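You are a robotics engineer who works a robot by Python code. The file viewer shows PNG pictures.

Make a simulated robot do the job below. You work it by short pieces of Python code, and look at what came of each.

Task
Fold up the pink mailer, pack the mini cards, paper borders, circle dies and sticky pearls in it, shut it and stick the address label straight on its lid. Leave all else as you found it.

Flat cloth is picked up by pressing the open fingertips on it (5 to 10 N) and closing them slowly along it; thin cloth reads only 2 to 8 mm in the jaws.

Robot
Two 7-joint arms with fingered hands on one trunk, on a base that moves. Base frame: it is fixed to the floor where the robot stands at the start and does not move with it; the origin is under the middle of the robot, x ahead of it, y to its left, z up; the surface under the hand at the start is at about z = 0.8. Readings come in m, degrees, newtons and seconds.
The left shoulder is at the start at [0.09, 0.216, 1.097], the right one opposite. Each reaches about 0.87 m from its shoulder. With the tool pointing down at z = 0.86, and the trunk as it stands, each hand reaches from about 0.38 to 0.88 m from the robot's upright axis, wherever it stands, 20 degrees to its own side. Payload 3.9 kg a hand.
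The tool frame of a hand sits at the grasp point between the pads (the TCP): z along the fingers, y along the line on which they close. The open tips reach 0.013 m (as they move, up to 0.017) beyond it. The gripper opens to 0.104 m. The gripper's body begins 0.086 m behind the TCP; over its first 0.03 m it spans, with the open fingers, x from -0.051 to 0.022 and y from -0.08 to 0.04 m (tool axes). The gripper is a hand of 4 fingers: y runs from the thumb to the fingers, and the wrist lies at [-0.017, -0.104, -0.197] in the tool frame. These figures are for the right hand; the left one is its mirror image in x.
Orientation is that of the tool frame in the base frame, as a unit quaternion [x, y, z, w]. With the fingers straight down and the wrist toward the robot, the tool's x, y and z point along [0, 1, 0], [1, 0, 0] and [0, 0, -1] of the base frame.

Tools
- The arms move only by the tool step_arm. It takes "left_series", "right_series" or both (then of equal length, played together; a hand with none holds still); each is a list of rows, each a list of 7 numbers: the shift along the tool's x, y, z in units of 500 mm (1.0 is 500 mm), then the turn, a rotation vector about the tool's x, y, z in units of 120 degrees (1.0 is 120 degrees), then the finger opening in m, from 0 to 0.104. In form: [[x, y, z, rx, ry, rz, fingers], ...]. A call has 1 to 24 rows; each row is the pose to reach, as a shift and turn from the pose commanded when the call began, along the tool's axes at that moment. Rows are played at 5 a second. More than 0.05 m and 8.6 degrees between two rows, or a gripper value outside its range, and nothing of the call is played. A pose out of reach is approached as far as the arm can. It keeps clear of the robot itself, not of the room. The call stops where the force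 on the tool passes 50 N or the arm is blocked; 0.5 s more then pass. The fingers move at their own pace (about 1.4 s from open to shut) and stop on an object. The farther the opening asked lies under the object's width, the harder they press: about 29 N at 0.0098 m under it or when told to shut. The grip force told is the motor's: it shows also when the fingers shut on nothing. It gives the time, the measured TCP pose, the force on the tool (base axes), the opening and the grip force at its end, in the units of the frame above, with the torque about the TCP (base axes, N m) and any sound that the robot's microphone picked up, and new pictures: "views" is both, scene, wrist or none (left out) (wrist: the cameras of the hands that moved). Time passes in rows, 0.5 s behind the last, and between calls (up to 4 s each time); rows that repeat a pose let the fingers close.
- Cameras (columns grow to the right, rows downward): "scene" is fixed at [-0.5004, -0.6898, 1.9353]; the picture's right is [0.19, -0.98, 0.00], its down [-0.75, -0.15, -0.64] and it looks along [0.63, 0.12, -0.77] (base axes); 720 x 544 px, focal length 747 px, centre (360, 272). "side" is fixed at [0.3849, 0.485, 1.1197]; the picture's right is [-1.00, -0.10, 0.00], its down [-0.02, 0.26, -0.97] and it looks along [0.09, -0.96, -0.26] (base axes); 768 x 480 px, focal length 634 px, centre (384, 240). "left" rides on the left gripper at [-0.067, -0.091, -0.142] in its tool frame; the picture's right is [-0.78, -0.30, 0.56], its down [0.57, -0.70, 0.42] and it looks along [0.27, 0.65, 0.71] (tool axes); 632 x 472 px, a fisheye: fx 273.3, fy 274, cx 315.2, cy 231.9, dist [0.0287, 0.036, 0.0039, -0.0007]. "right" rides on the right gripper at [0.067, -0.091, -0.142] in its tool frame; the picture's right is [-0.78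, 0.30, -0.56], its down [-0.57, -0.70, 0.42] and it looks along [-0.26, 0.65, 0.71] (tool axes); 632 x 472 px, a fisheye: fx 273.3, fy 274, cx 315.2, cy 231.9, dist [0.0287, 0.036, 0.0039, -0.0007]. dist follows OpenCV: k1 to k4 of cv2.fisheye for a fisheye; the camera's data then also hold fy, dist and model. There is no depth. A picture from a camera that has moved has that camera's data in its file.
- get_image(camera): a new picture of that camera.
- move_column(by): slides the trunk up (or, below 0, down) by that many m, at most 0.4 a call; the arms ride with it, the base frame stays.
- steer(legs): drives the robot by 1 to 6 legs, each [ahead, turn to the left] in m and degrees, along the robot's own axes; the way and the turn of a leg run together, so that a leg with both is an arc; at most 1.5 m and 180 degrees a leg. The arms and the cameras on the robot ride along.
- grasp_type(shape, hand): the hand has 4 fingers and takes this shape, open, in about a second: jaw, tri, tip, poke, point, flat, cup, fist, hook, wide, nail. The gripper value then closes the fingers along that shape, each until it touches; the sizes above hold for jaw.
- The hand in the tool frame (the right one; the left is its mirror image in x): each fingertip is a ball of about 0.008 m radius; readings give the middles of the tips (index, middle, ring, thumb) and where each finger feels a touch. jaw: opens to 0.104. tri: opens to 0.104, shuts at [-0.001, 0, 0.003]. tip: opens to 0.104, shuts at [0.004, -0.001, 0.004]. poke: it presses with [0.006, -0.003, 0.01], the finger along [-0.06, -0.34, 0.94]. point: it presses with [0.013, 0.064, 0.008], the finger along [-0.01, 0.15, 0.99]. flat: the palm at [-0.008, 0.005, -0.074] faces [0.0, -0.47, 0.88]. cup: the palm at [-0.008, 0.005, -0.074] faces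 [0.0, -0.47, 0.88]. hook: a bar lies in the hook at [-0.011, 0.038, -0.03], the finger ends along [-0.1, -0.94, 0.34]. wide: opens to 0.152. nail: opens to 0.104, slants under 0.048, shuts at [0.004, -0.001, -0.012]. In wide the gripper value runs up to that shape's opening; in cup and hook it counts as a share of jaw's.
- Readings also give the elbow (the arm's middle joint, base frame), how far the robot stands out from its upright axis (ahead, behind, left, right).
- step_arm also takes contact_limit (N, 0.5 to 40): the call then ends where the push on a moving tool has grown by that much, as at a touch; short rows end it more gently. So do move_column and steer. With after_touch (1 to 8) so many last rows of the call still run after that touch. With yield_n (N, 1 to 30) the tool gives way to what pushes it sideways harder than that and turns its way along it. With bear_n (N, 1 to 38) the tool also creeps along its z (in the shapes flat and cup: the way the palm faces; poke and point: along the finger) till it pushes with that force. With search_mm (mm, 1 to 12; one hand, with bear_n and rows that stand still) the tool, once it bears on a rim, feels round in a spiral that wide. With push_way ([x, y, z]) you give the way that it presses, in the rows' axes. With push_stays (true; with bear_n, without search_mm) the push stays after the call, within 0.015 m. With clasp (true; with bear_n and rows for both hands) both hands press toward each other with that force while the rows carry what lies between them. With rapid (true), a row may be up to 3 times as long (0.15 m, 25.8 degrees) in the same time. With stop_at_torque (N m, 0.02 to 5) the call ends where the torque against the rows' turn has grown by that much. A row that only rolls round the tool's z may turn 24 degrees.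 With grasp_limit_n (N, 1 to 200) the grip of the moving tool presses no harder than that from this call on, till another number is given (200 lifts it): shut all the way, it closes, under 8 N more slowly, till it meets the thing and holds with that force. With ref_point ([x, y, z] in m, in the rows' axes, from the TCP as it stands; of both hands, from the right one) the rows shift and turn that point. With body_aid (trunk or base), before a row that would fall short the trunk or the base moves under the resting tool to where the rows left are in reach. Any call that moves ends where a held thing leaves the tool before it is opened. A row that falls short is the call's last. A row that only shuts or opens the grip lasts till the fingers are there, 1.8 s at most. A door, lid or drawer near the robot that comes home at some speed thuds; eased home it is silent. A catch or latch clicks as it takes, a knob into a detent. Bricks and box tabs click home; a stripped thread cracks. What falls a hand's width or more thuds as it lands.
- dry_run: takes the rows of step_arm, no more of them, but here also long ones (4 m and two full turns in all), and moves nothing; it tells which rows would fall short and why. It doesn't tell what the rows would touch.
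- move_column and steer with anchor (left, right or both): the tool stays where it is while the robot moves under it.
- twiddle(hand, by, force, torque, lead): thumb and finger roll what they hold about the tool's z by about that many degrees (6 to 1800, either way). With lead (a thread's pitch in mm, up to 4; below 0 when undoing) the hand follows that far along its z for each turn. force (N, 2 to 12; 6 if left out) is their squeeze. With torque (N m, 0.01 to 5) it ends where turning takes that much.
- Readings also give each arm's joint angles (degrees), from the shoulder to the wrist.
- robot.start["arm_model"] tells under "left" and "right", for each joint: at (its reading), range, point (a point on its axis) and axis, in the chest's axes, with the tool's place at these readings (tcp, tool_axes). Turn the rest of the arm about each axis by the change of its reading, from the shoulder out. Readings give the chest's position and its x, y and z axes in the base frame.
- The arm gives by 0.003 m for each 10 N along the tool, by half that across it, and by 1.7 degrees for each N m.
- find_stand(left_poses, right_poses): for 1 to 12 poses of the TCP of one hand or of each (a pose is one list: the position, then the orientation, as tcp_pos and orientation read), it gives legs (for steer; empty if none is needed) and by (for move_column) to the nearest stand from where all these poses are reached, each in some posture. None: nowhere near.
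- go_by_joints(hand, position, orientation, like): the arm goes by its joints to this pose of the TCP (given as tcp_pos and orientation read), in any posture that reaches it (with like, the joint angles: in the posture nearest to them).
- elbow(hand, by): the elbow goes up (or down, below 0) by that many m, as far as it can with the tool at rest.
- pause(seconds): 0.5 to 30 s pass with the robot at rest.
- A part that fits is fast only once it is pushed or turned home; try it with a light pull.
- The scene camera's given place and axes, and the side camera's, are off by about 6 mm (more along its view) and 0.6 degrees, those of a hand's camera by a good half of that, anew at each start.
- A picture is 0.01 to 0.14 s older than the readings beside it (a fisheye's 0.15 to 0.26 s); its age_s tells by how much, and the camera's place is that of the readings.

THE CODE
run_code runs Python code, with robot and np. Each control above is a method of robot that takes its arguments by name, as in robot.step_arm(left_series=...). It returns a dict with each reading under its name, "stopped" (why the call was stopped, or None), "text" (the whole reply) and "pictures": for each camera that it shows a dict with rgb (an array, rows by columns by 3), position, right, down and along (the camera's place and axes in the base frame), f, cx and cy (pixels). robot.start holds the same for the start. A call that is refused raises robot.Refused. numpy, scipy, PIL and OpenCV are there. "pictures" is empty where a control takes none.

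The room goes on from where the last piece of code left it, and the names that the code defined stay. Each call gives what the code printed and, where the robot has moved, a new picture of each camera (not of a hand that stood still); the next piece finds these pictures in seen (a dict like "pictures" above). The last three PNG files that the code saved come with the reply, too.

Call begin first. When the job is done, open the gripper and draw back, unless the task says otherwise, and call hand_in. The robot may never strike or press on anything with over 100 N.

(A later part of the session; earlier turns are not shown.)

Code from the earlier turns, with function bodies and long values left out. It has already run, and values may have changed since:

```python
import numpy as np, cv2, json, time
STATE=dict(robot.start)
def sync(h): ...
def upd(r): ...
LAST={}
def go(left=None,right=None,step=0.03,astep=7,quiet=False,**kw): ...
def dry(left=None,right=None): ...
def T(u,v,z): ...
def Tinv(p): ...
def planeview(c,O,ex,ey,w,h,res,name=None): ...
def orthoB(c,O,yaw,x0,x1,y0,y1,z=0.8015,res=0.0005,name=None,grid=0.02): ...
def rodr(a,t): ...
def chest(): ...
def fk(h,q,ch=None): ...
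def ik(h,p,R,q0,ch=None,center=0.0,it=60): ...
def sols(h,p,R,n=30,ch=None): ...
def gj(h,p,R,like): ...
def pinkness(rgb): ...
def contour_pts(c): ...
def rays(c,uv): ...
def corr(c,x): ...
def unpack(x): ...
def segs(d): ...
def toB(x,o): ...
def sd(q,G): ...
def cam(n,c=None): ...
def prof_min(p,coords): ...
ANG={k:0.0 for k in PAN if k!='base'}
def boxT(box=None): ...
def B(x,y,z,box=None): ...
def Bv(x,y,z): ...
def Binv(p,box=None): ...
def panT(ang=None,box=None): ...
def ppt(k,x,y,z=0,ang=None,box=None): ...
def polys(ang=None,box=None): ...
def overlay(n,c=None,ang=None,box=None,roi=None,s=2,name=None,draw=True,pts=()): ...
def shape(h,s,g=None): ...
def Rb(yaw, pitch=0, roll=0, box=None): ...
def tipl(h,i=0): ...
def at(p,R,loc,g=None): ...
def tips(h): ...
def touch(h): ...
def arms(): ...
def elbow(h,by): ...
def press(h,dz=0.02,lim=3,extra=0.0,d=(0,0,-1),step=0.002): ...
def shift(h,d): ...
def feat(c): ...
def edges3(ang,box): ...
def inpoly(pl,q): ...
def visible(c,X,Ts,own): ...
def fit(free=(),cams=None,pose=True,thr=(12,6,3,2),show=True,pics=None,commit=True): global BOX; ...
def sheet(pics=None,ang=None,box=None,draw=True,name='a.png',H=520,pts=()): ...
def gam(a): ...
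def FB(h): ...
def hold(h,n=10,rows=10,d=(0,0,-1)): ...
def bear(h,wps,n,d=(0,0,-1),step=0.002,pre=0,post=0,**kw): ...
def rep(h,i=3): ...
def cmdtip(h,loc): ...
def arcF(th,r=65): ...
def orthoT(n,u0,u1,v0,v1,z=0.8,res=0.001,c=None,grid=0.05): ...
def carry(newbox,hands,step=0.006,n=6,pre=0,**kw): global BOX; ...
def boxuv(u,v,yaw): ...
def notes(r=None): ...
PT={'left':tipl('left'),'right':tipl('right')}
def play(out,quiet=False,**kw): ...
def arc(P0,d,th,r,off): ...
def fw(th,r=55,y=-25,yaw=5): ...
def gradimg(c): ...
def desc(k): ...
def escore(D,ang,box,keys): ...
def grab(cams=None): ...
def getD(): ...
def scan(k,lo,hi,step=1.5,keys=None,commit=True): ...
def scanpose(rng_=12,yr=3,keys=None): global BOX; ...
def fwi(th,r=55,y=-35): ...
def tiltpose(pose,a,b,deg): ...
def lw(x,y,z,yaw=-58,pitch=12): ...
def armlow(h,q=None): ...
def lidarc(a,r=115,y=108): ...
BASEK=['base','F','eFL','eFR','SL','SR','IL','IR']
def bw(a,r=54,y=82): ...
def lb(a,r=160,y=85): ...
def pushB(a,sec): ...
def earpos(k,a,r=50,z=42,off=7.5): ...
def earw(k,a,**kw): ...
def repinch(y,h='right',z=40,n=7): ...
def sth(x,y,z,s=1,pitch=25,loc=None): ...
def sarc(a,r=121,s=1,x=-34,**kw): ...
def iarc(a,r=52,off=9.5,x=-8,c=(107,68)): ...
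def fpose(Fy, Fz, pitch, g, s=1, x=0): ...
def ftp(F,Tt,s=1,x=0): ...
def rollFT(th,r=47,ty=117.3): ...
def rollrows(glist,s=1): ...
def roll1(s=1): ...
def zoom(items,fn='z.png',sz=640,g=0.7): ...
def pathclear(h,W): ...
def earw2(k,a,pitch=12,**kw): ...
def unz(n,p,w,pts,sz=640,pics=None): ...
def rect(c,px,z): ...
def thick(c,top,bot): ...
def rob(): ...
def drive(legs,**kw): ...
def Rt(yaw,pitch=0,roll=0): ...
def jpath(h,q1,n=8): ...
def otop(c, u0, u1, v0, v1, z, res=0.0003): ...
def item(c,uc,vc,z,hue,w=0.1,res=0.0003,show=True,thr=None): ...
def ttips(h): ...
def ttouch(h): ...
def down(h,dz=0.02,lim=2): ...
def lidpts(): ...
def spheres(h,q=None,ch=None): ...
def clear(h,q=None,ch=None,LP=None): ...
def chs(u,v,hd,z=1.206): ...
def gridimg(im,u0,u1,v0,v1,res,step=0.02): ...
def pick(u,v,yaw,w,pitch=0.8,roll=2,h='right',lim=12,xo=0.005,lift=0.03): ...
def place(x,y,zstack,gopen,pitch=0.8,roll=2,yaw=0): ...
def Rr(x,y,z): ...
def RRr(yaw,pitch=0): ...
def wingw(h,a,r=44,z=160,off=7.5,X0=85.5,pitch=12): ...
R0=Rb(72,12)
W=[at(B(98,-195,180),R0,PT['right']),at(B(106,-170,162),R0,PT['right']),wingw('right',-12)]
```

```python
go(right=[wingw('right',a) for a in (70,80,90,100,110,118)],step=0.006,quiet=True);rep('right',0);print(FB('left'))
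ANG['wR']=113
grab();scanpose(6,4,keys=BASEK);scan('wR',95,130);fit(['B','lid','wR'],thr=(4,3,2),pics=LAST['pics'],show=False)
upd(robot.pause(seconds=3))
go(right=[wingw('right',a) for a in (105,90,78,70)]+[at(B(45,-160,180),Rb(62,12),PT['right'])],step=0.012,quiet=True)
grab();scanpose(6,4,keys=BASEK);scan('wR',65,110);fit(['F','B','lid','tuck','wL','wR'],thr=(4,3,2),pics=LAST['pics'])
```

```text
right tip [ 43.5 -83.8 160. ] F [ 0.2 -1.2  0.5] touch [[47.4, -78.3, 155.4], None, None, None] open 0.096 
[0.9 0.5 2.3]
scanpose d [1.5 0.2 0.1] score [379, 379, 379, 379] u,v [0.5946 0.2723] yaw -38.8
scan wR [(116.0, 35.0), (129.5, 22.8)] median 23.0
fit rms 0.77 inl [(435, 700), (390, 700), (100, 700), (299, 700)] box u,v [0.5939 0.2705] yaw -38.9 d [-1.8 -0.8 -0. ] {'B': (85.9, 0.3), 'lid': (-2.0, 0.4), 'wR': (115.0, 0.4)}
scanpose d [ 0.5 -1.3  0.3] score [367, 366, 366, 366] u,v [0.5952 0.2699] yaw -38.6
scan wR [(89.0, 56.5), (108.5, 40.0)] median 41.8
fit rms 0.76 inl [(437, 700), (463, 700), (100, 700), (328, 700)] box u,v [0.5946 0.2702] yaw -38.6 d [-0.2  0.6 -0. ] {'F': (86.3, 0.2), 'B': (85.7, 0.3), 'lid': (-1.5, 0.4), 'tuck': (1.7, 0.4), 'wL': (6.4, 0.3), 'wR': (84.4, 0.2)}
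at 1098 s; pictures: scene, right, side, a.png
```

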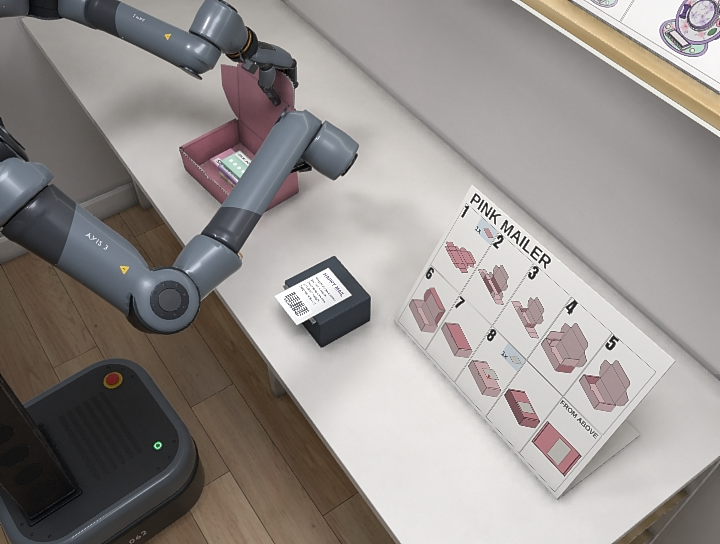

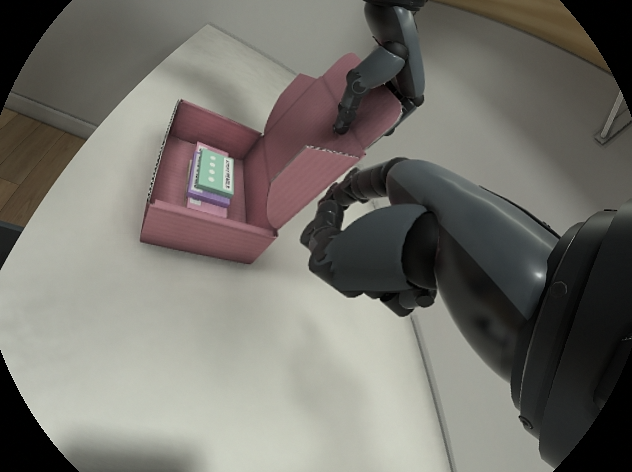

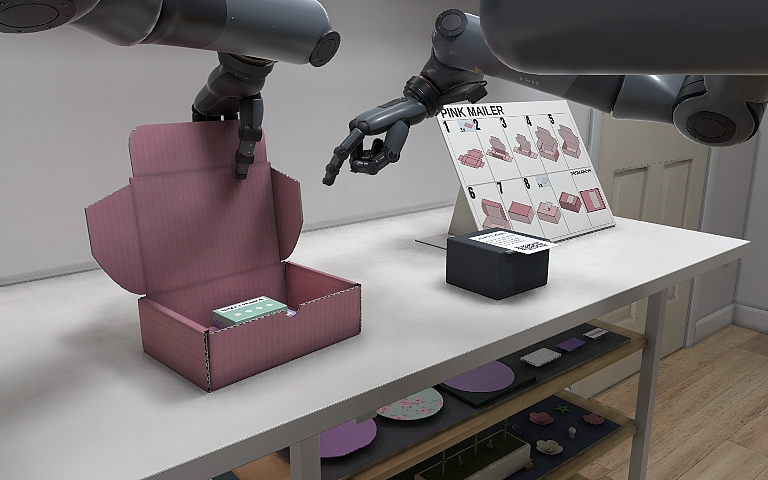

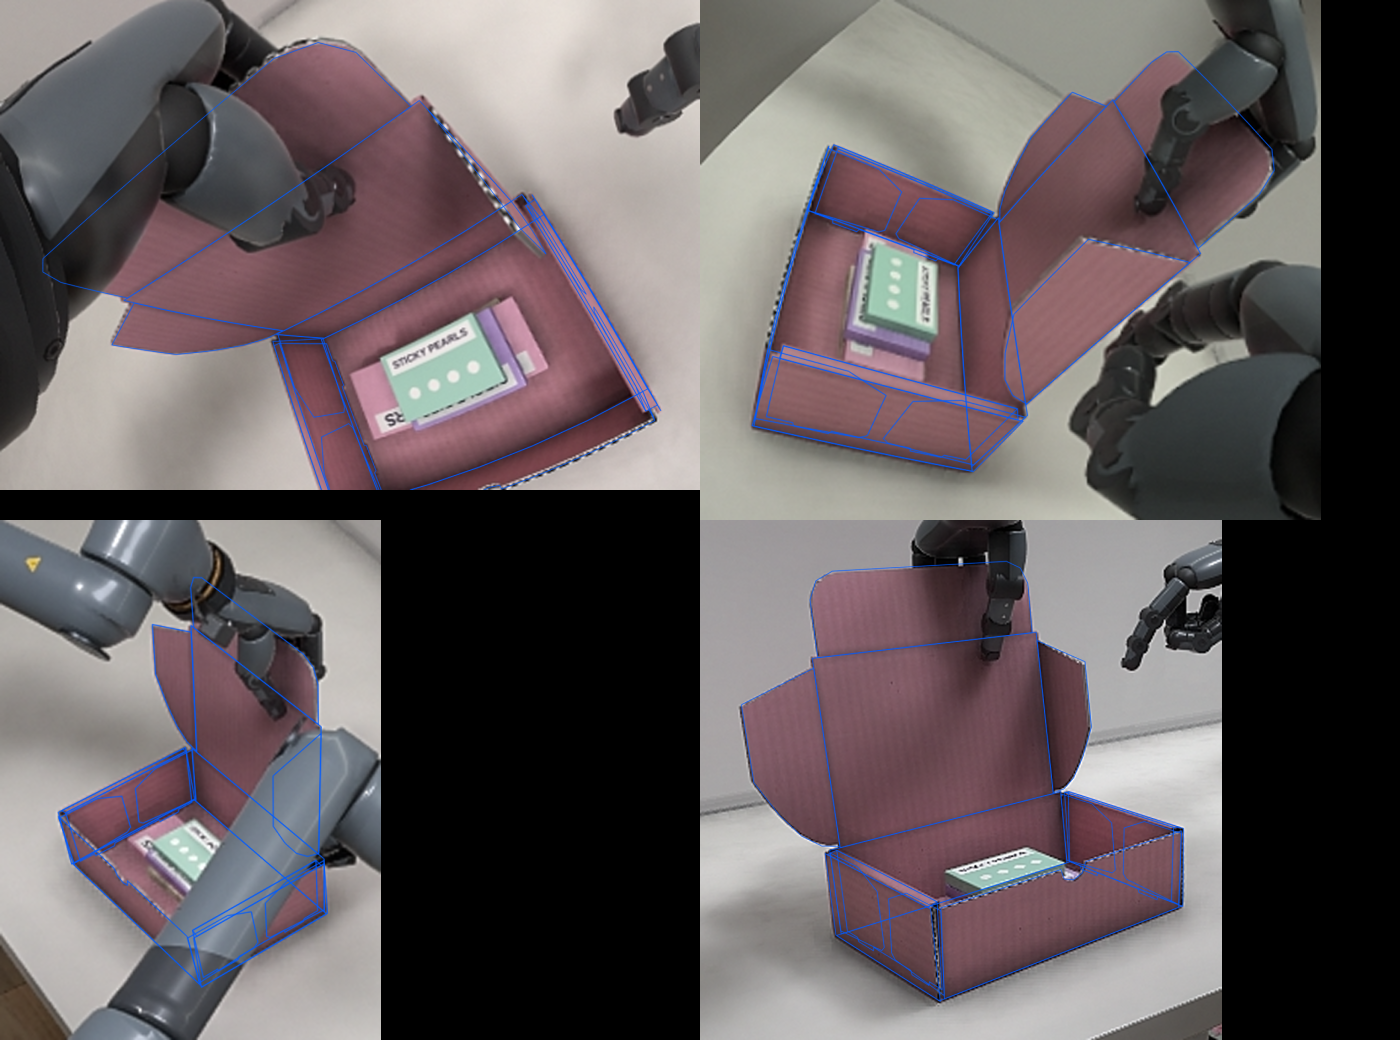

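```python
go(left=[shift('left',(0,0,0.0012))],quiet=True)
go(left=[(None,None,g) for g in (0.012,0.025,0.04)],quiet=True);sync('left')
go(left=[(B(88,-45,310),Rb(0,-2))],step=0.015,quiet=True)
go(left=[(B(40,150,320),Rb(-35,8)),(B(15,290,240),Rb(-60,12))],quiet=True)
shape('left','point')
go(right=[(B(10,-230,300),Rb(45,8))],quiet=True);shape('right','jaw',0.04)
go(right=[(B(30,-80,325),Rb(15,3)),(B(84,45,310),Rb(0,-2))],quiet=True)
print(STATE['left_joint angles'],STATE['right_joint angles'],clear('right'),clear('left'));PT['left']=tipl('left',0);print(PT)
grab();scanpose(6,3,keys=BASEK);scan('wR',65,110);fit(['F','B','lid','tuck','wL','wR'],thr=(4,3,2),pics=LAST['pics'])
print(Binv(ppt('tuck',337,45)),Binv(ppt('lid',270,45)),Binv(ppt('wL',235,142)))
```

```text
left point [[-0.0112, 0.0596, 0.002], [0.0119, -0.0084, -0.0514], [0.0293, -0.0097, -0.0579], [-0.0204, 0.0332, -0.0271]] 0.0
right jaw [[0.0088, 0.0273, 0.0044], [-0.0106, 0.0281, 0.0038], [-0.0318, 0.0288, 0.0011], [0.0007, -0.0277, 0.0032]] 0.0402
[27.2, 86.7, -32.1, 106.8, 121.0, -45.1, -47.2] [60.8, 15.8, -46.1, 89.2, 27.0, -95.3, 59.2] {'disp': 0.246, 'sheet': 0.386, 'box': 0.123, 'table': 0.303, 'wall': 0.351} {'disp': 0.696, 'sheet': 0.833, 'box': 0.227, 'table': 0.297, 'wall': 0.436}
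{'left': array([-0.0121,  0.0587,  0.0028]), 'right': array([ 0.0133,  0.0619, -0.0006])}
scanpose d [-1.4 -0.9  0.6] score [342, 342, 342, 342] u,v [0.5942 0.2686] yaw -38.0
scan wR [(87.5, 49.3)] median 38.3
fit rms 0.72 inl [(222, 700), (502, 700), (135, 700), (329, 700)] box u,v [0.5951 0.2698] yaw -38.7 d [ 1.5  0.3 -0.7] {'F': (84.9, 0.3), 'B': (87.9, 0.4), 'lid': (-3.3, 0.5), 'tuck': (1.8, 0.4), 'wL': (5.3, 0.4), 'wR': (88.4, 0.4)}
[ 91.3959  45.     265.2096] [ 86.9594  45.     198.3598] [ 79.4746 141.8044 163.9135]
at 1114 s; pictures: scene, right, left, side, a.png
```

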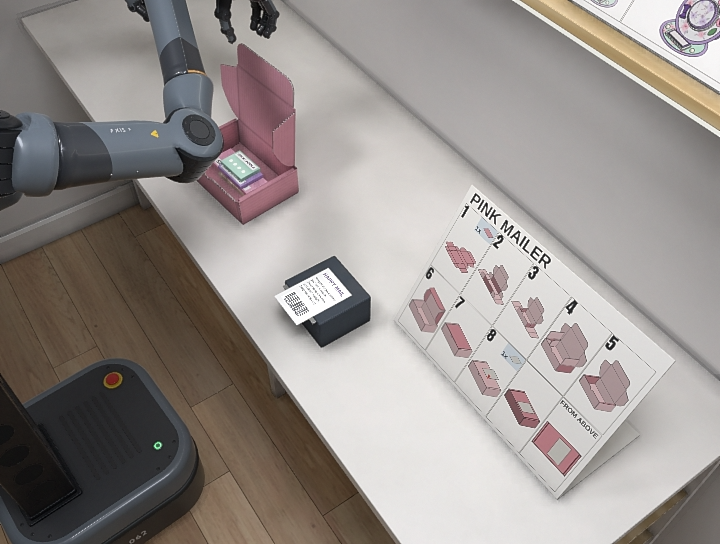

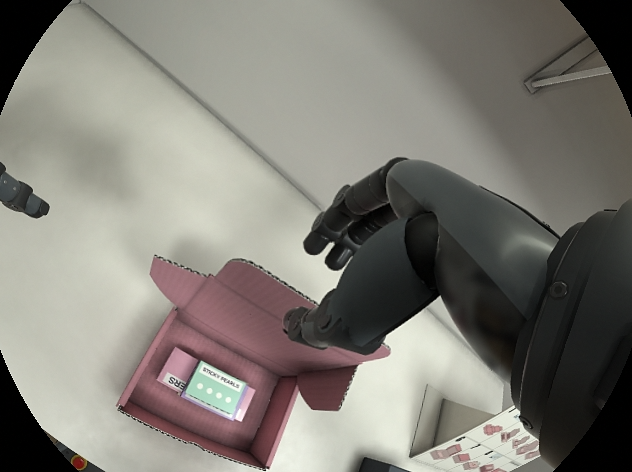

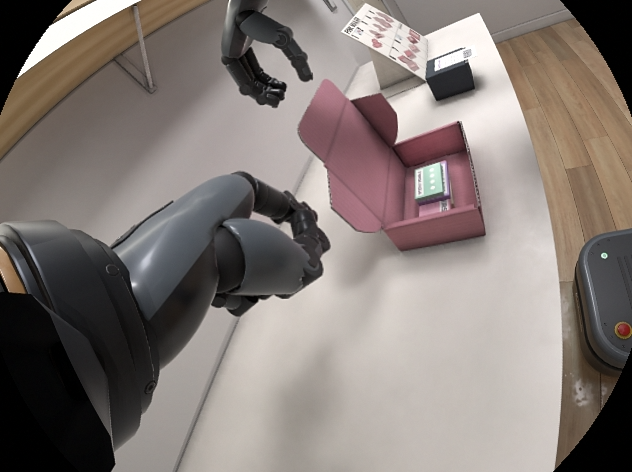

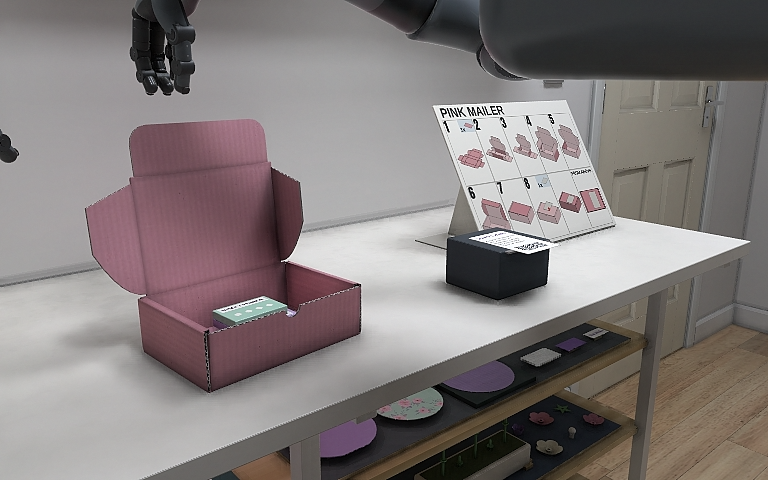

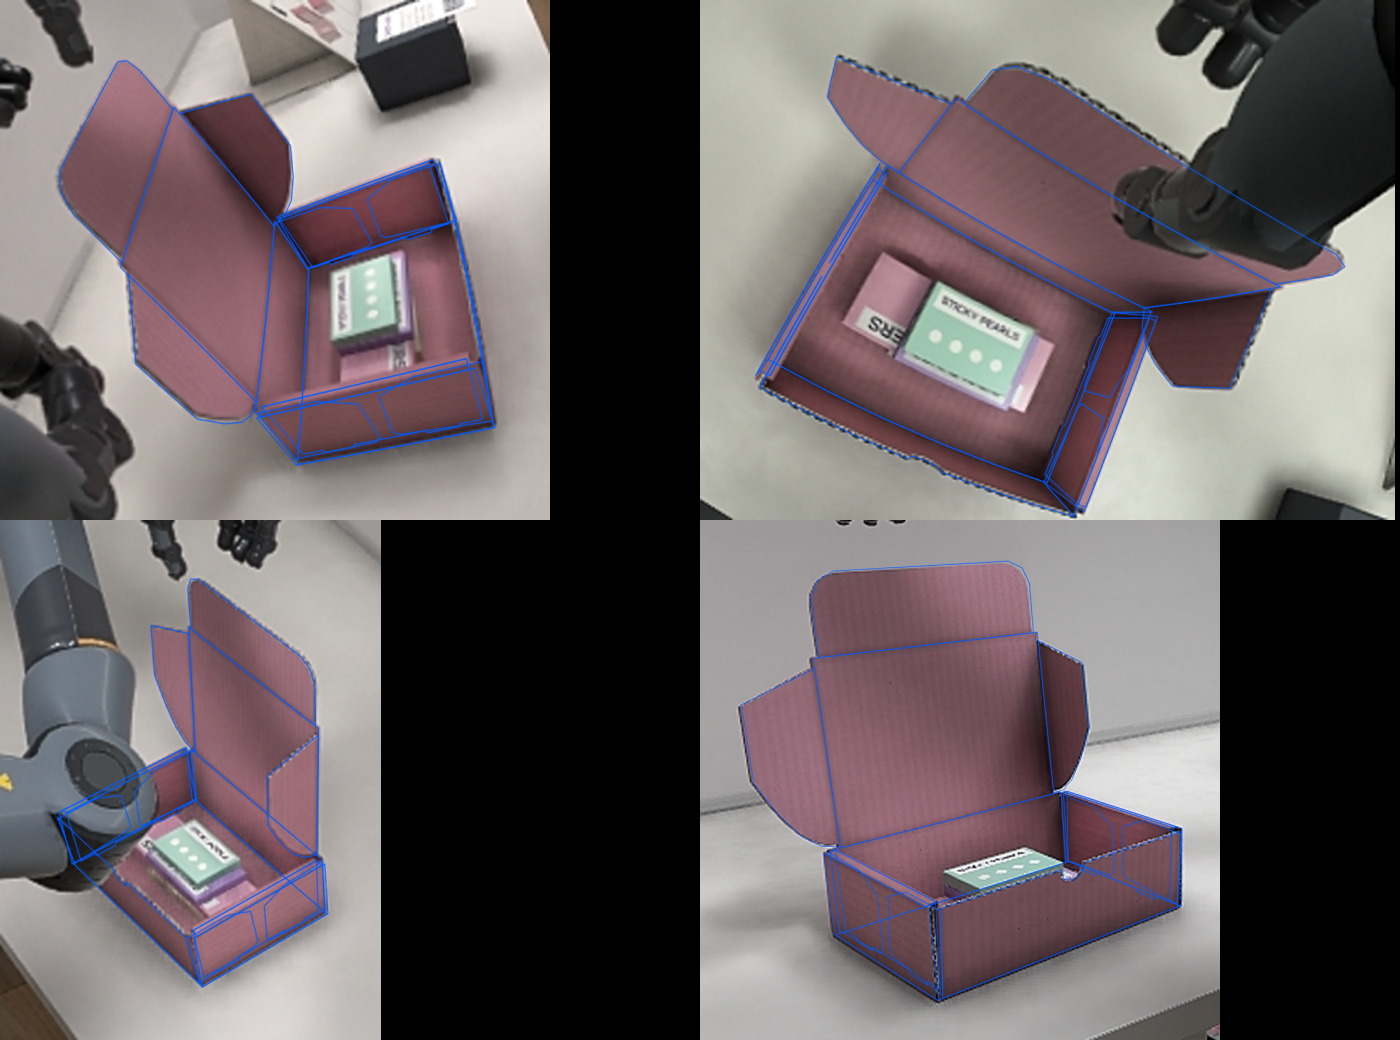

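```python
R=Rb(0,-2)
go(right=[(B(90,45,290),R,0.04)],step=0.015,quiet=True)
go(right=[(B(89,45,230),R,0.04)],step=0.008,quiet=True,contact_limit=2.5);rep('right',1)
go(right=[(B(87,45,199),R,0.04)],step=0.004,quiet=True,contact_limit=2);rep('right',1)
go(right=[(None,None,0.0)],grasp_limit_n=26,quiet=True);go(right=[(None,None,0.0)]*3,quiet=True);rep('right',1)
if FB('right')[2]<2.5: go(right=[shift('right',(0,0,-0.0012))]*2,quiet=True);rep('right',1)
PT['left']=tipl('left',0);print(PT)
R0=Rb(-72,12)
W=[at(B(95,205,190),R0,PT['left']),at(B(106,170,162),R0,PT['left']),wingw('left',-12)]
pathclear('left',W+[wingw('left',a) for a in (30,60,90,118)]);print(dry(left=W)['text'])
```

```text
right tip [117.8  35.3 225.5] F [ 0.6  0.4 -0.9] touch None open 0.0399 
right tip [114.   34.7 194.2] F [ 0.5 -0.4 -0.4] touch None open 0.0399 
right tip [ 91.   34.7 194.2] F [ 0.7 -0.4  0.5] touch [[85.8, 52.9, 195.2], [84.5, 33.7, 194.4], [85.1, 15.2, 199.0], [83.3, 44.8, 195.7]] open 0.0 
right tip [ 91.2  34.7 194.1] F [ 0.2 -0.2  0. ] touch [[86.3, 52.6, 196.0], [84.8, 34.8, 193.8], [85.3, 15.0, 199.4], [82.9, 44.1, 195.6]] open 0.0 
{'left': array([-0.0121,  0.0587,  0.0028]), 'right': array([ 0.0133,  0.0619, -0.0006])}
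[42, 61, -38, 77, 114, -63, -64] err 0.000 mg 50 {'disp': 0.664, 'sheet': 0.795, 'box': 0.16, 'table': 0.24, 'wall': 0.347}
[44, 55, -41, 74, 111, -59, -63] err 0.000 mg 53 {'disp': 0.624, 'sheet': 0.758, 'box': 0.116, 'table': 0.212, 'wall': 0.332}
[44, 55, -43, 78, 109, -56, -59] err 0.000 mg 55 {'disp': 0.593, 'sheet': 0.726, 'box': 0.088, 'table': 0.21, 'wall': 0.333}
[38, 62, -44, 92, 107, -49, -51] err 0.000 mg 52 {'disp': 0.588, 'sheet': 0.727, 'box': 0.091, 'table': 0.21, 'wall': 0.371}
[35, 66, -45, 101, 102, -42, -43] err 0.000 mg 43 {'disp': 0.571, 'sheet': 0.715, 'box': 0.088, 'table': 0.21, 'wall': 0.395}
[35, 68, -50, 108, 92, -35, -28] err 0.000 mg 36 {'disp': 0.547, 'sheet': 0.693, 'box': 0.082, 'table': 0.21, 'wall': 0.411}
[36, 67, -54, 111, 79, -32, -14] err 0.000 mg 33 {'disp': 0.524, 'sheet': 0.67, 'box': 0.075, 'table': 0.21, 'wall': 0.414}
every row is in reach
left fingertips at the last pose, as now bent (base frame): [[0.78, -0.179, 0.959], [0.829, -0.115, 1.003], [0.848, -0.118, 1.008], [0.787, -0.145, 0.982]]
at 1123 s; pictures: scene, right, side
```

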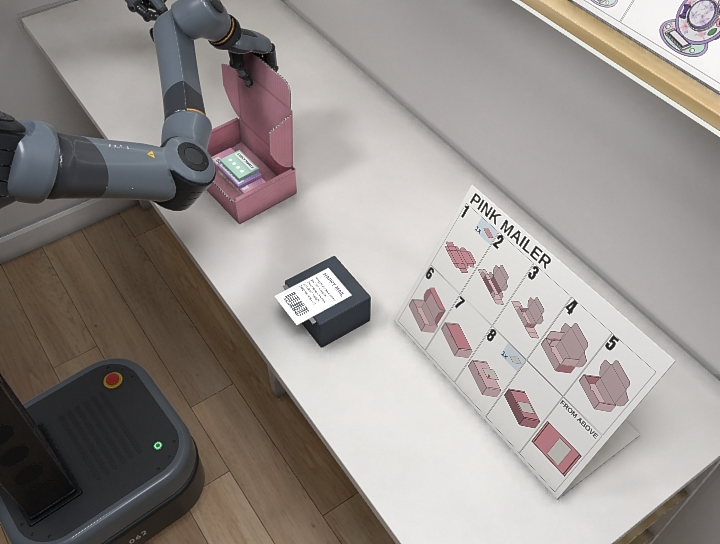

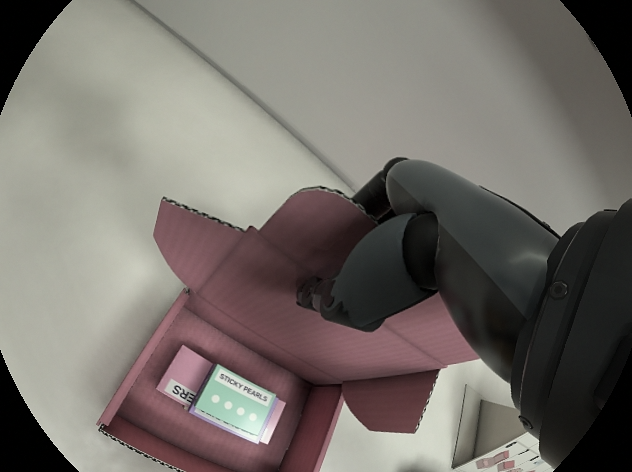

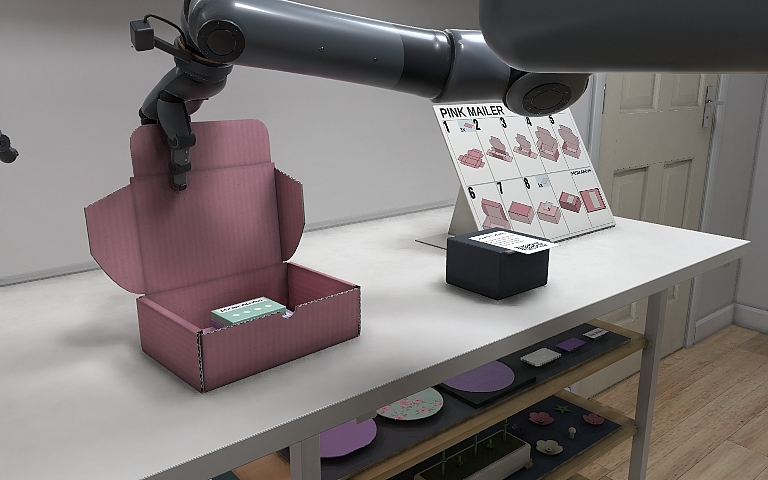

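```python
for i in range(3):
    if FB('right')[2]<2.5: go(right=[shift('right',(0,0,-0.001))]*3,quiet=True);rep('right',1)
grab();scanpose(6,4,keys=BASEK);scan('lid',-12,8,keys=['lid','tuck']);fit(['F','B','lid','tuck','wL','wR'],thr=(4,3,2),pics=LAST['pics'],show=False)
X0=float(Binv(ppt('lid',232,97))[0]);print(X0)
W=[at(B(95,205,190),R0,PT['left']),at(B(106,170,162),R0,PT['left']),wingw('left',-12,X0=X0)]
go(left=W[:1],quiet=True);PT['left']=tipl('left',0);go(left=W[1:],step=0.01,quiet=True);rep('left',0)
go(left=[wingw('left',a,X0=X0) for a in (0,10,20,30,45,60)],step=0.006,quiet=True);rep('left',0);print(FB('right'),touch('right'))
ANG['wL']=55
grab();scanpose(8,6,keys=BASEK);scan('lid',-15,15,keys=['lid','tuck']);scan('wL',20,80);fit(['F','B','lid','tuck','wL','wR'],thr=(4,3,2),pics=LAST['pics'])
print(Binv(ppt('lid',232,97)))
```

```text
right tip [ 91.3  34.7 194. ] F [-0.2 -0.2  3.2] touch [[86.2, 52.4, 195.5], [85.1, 34.2, 196.1], [85.8, 15.0, 199.1], [84.0, 44.7, 194.9]] open 0.0 
scanpose d [ 2.6  3.  -1.6] score [344, 345, 344, 345] u,v [0.5948 0.2737] yaw -40.2
scan lid [(-1.5, 121.6)] median 77.0
fit rms 0.66 inl [(220, 700), (463, 700), (110, 700), (316, 700)] box u,v [0.594  0.2744] yaw -40.6 d [-0.1  1.1 -0.4] {'F': (85.4, 0.3), 'B': (87.8, 0.3), 'lid': (-2.0, 0.4), 'tuck': (2.9, 0.4), 'wL': (6.3, 0.3), 'wR': (88.6, 0.4)}
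81.365275866641
left tip [ 96.2 137.  161.6] F [-0.1 -0.3  1.2] touch None open 0.0 
left tip [ 49.6 126.6 162.3] F [ 1.8  1.9 -0.5] touch [[46.2, 119.2, 166.5], None, None, None] open 0.096 
[-1.  -1.4  4.2] [[83.3, 49.7, 195.0], [83.4, 31.4, 195.7], [83.8, 12.1, 198.5], [80.3, 41.7, 195.8]]
scanpose d [-3.2 -1.7  0.9] score [355, 354, 354, 355] u,v [0.5928 0.271 ] yaw -39.8
scan lid [(-3.0, 129.5)] median 78.7
scan wL [(59.0, 53.3), (44.0, 33.1)] median 33.2
fit rms 0.67 inl [(241, 700), (435, 700), (114, 700), (316, 700)] box u,v [0.5916 0.2721] yaw -39.7 d [-0.1  1.7  0. ] {'F': (86.5, 0.3), 'B': (85.0, 0.3), 'lid': (1.6, 0.4), 'tuck': (0.4, 0.4), 'wL': (58.1, 0.2), 'wR': (87.4, 0.3)}
[ 83.3138  97.     160.584 ]
at 1131 s; pictures: scene, left, side, a.png
```

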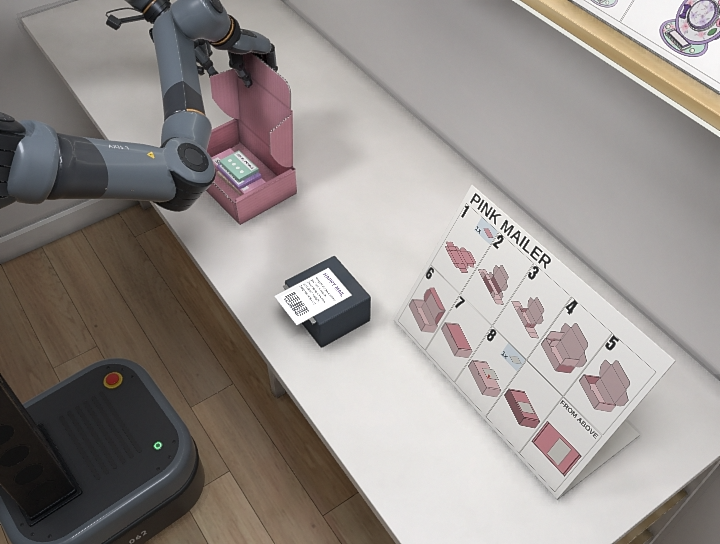

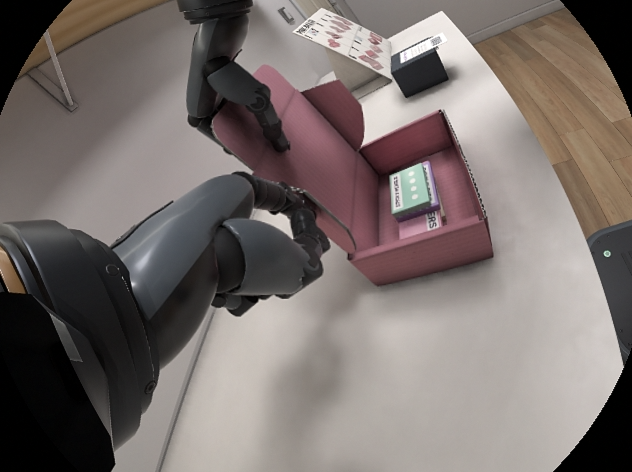

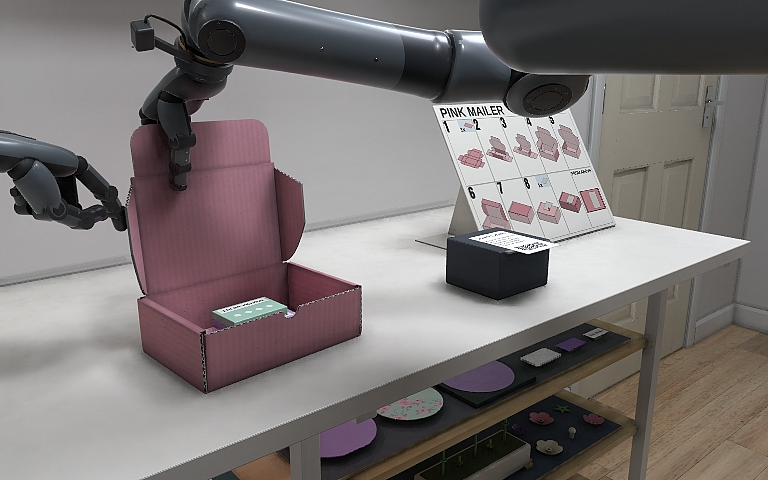

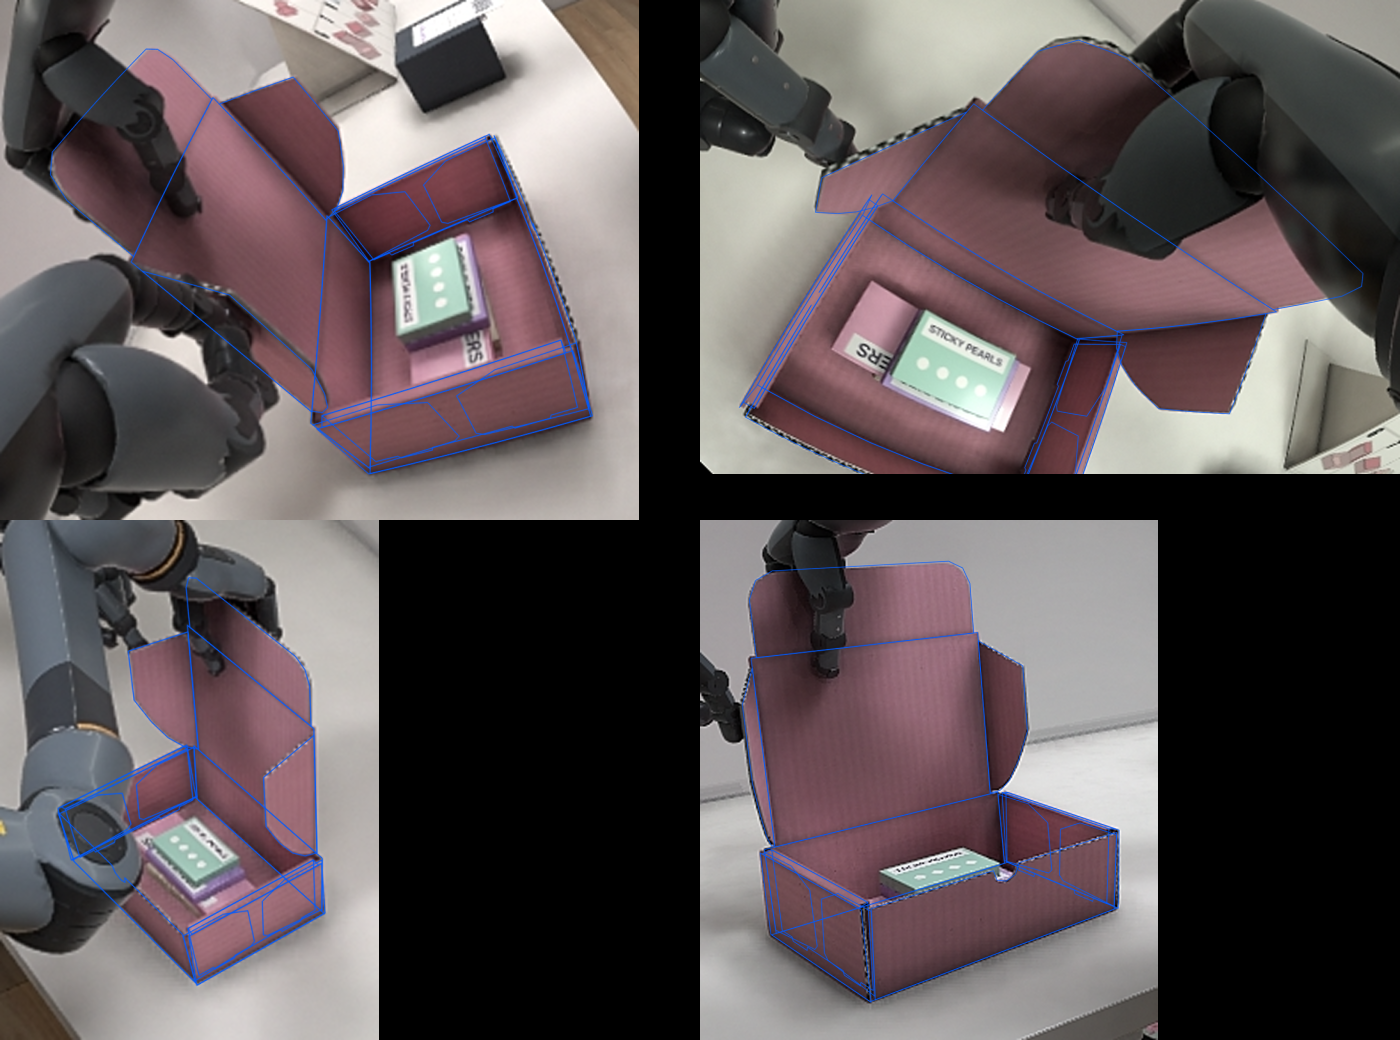

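```python
X0=83.3
go(left=[wingw('left',a,X0=X0) for a in (70,80,90,100,110,117)],step=0.006,quiet=True);rep('left',0);print(FB('right'))
ANG['wL']=113
grab();scanpose(6,4,keys=BASEK);scan('wL',95,130);fit(['B','lid','wL'],thr=(4,3,2),pics=LAST['pics'],show=False)
upd(robot.pause(seconds=3))
go(left=[wingw('left',a,X0=X0) for a in (105,90,78,70)]+[at(B(40,165,180),Rb(-62,12),PT['left'])],step=0.012,quiet=True)
grab();scanpose(6,4,keys=BASEK);scan('wL',65,110);fit(['F','B','lid','tuck','wL','wR'],thr=(4,3,2),pics=LAST['pics'])
```

```text
left tip [ 40.7  82.6 165.3] F [0.4 2.4 0.7] touch [[48.2, 78.2, 160.8], None, None, None] open 0.096 
[ 1.1 -0.8  2.5]
scanpose d [-0.1 -2.6 -0.1] score [343, 343, 342, 343] u,v [0.5934 0.2702] yaw -39.8
scan wL [(119.0, 42.1), (95.0, 21.9)] median 30.6
fit rms 0.84 inl [(299, 700), (389, 647), (85, 700), (305, 700)] box u,v [0.5922 0.2725] yaw -39.7 d [0.8 2.5 0.1] {'B': (85.5, 0.3), 'lid': (0.8, 0.4), 'wL': (123.2, 0.5)}
scanpose d [-1.4  6.5 -4.2] score [357, 357, 357, 357] u,v [0.5867 0.2762] yaw -43.9
scan wL [(89.0, 57.2), (69.5, 41.3)] median 41.3
fit rms 0.71 inl [(346, 700), (413, 700), (109, 700), (315, 700)] box u,v [0.5862 0.2777] yaw -43.9 d [0.7 1.4 0. ] {'F': (85.3, 0.2), 'B': (86.7, 0.4), 'lid': (-2.0, 0.5), 'tuck': (0.5, 0.5), 'wL': (90.7, 0.2), 'wR': (87.4, 0.4)}
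at 1140 s; pictures: scene, left, side, a.png
```

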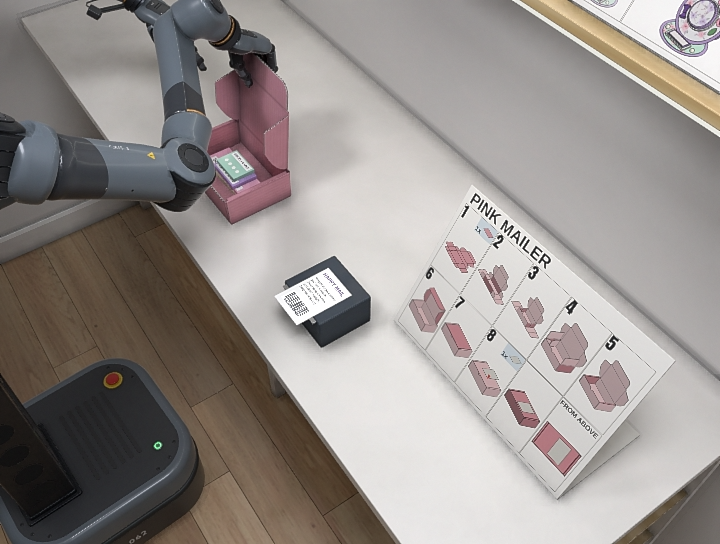

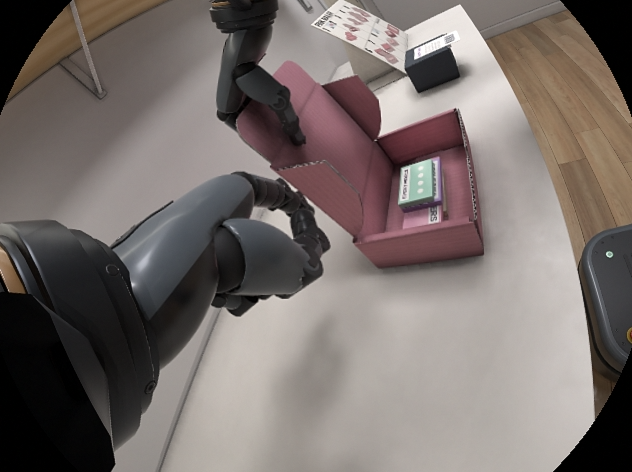

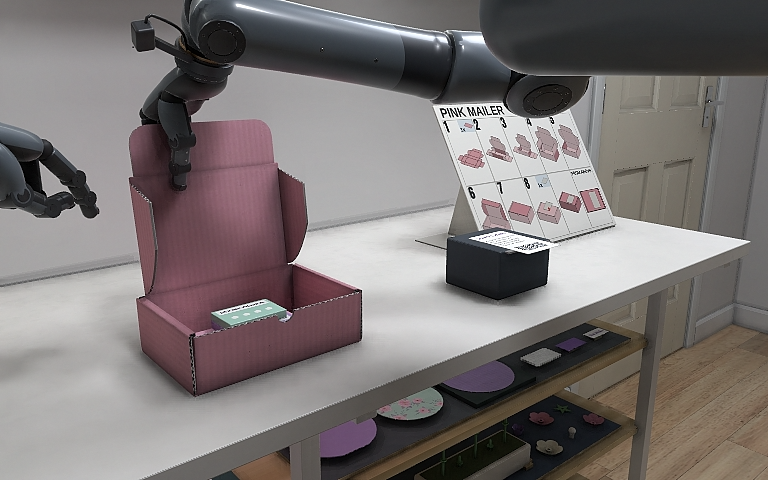

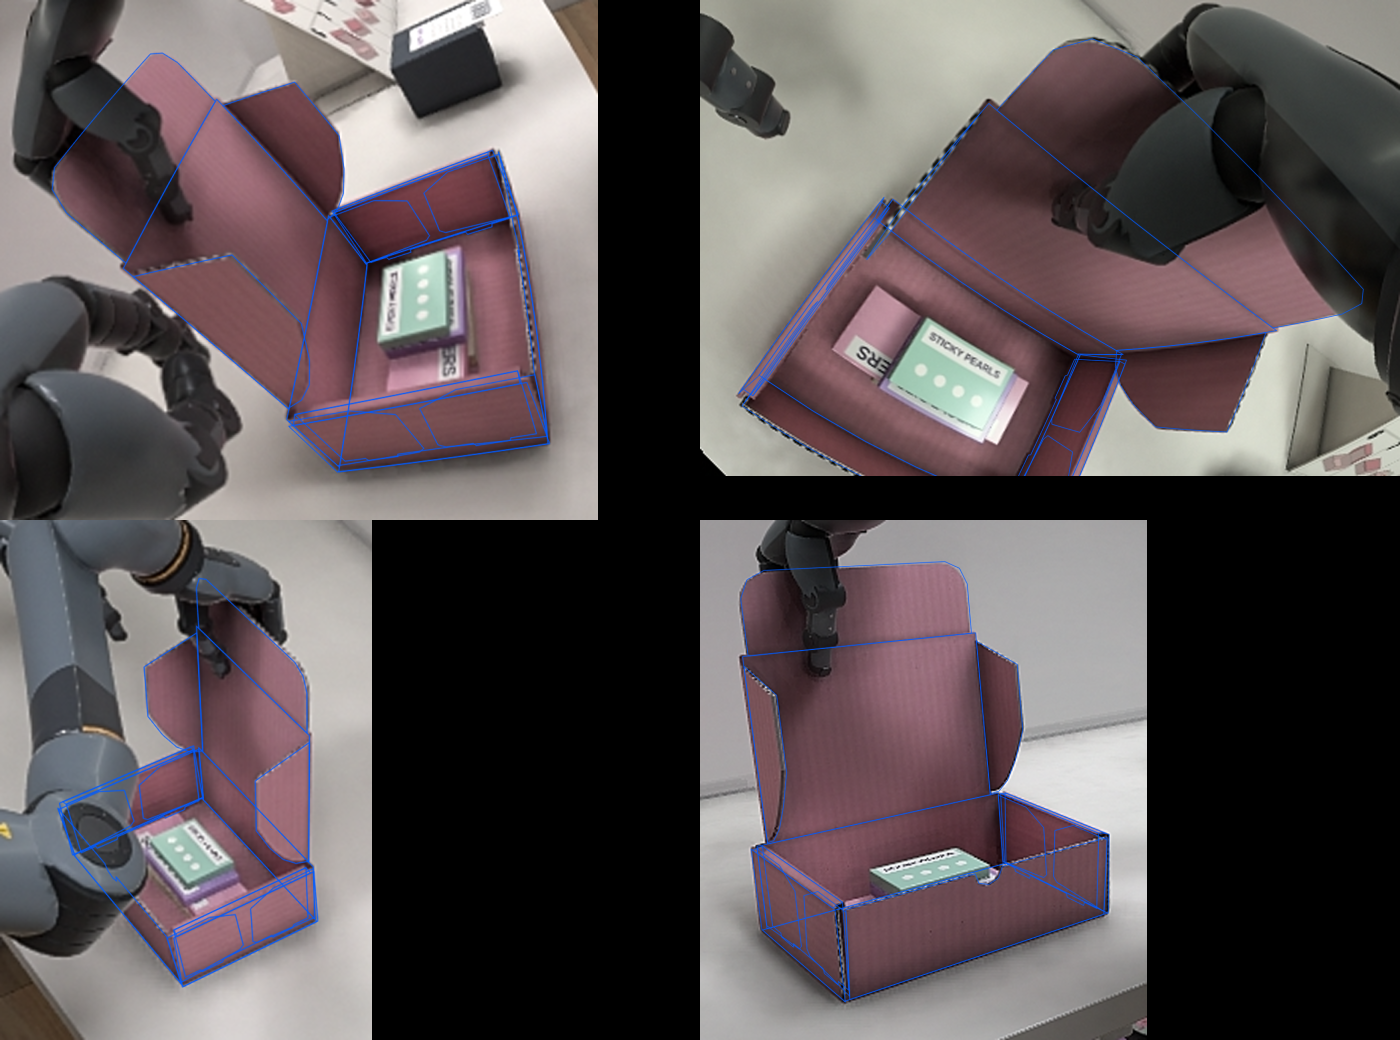

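```python
go(right=[shift('right',(0,0,0.001))],quiet=True)
go(right=[(None,None,g) for g in (0.012,0.025,0.036)],quiet=True);sync('right')
go(right=[(B(90,40,246),Rb(0,0),0.036),(B(91,-25,248),Rb(0,0),0.036)],step=0.012,quiet=True);print(FB('right'))
go(left=[(B(-40,190,170),Rb(-80,8))],quiet=True);shape('left','jaw',0.04)
go(left=[(B(-42,112,110),Rb(-90,5),0.04)],step=0.02,quiet=True)
grab();scanpose(6,3,keys=BASEK);fit(['F','B','lid','tuck','wL','wR'],thr=(4,3,2),pics=LAST['pics'],show=False)
go(left=[(B(-42,105,80),Rb(-90,5),0.04),(B(-42,105,42),Rb(-90,5),0.04)],step=0.01,quiet=True,contact_limit=3);rep('left',1)
go(left=[(None,None,0.0)],grasp_limit_n=20,quiet=True);go(left=[(None,None,0.0)]*2,quiet=True)
hold('left',8)
grab();scanpose(6,3,keys=BASEK);fit(['F','B','lid','tuck','wL','wR'],thr=(4,3,2),pics=LAST['pics'])
print(Binv(ppt('lid',277,-25)),Binv(ppt('tuck',319,-25)),tips('right'))
```

```text
[0.5 0.3 0.2]
left jaw [[-0.0089, 0.0253, 0.0039], [0.011, 0.0264, 0.0039], [0.0322, 0.0292, 0.0009], [-0.0006, -0.0266, 0.0036]] 0.0366
scanpose d [ 1.4  0.1 -1.4] score [323, 324, 324, 324] u,v [0.5872 0.2787] yaw -45.3
fit rms 0.72 inl [(237, 700), (412, 666), (103, 700), (310, 700)] box u,v [0.5881 0.2802] yaw -45.1 d [1.7 0.5 0.1] {'F': (85.5, 0.3), 'B': (86.8, 0.4), 'lid': (-1.4, 0.6), 'tuck': (-0.4, 0.5), 'wL': (89.1, 0.2), 'wR': (87.6, 0.3)}
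left tip [-32.1  80.   39.2] F [-0.5  1.3 -0.3] touch None open 0.0382 
hold left [-2.3  1.2  8.5] [-50.5  99.4  37.6] [[-50.0, 104.9, 38.3], [-31.9, 105.1, 38.8], [-12.6, 105.3, 40.5], [-42.6, 113.5, 37.2]] None
scanpose d [ 0.2  2.2 -0.1] score [344, 344, 344, 344] u,v [0.5867 0.2819] yaw -45.2
fit rms 0.71 inl [(263, 700), (353, 591), (102, 700), (277, 700)] box u,v [0.5863 0.2845] yaw -45.6 d [ 1.5  2.1 -0.4] {'F': (86.9, 0.2), 'B': (83.4, 0.5), 'lid': (3.9, 0.7), 'tuck': (-2.0, 0.5), 'wL': (89.8, 0.3), 'wR': (86.3, 0.3)}
[ 86.0136 -25.     205.4195] [ 89.4651 -25.     247.2774] [[115.5 -19.6 243.4]
 [116.7 -40.3 243.8]
 [117.  -60.5 247.1]
 [ 62.9 -29.7 244.9]]
at 1159 s; pictures: scene, right, left, side, a.png
```

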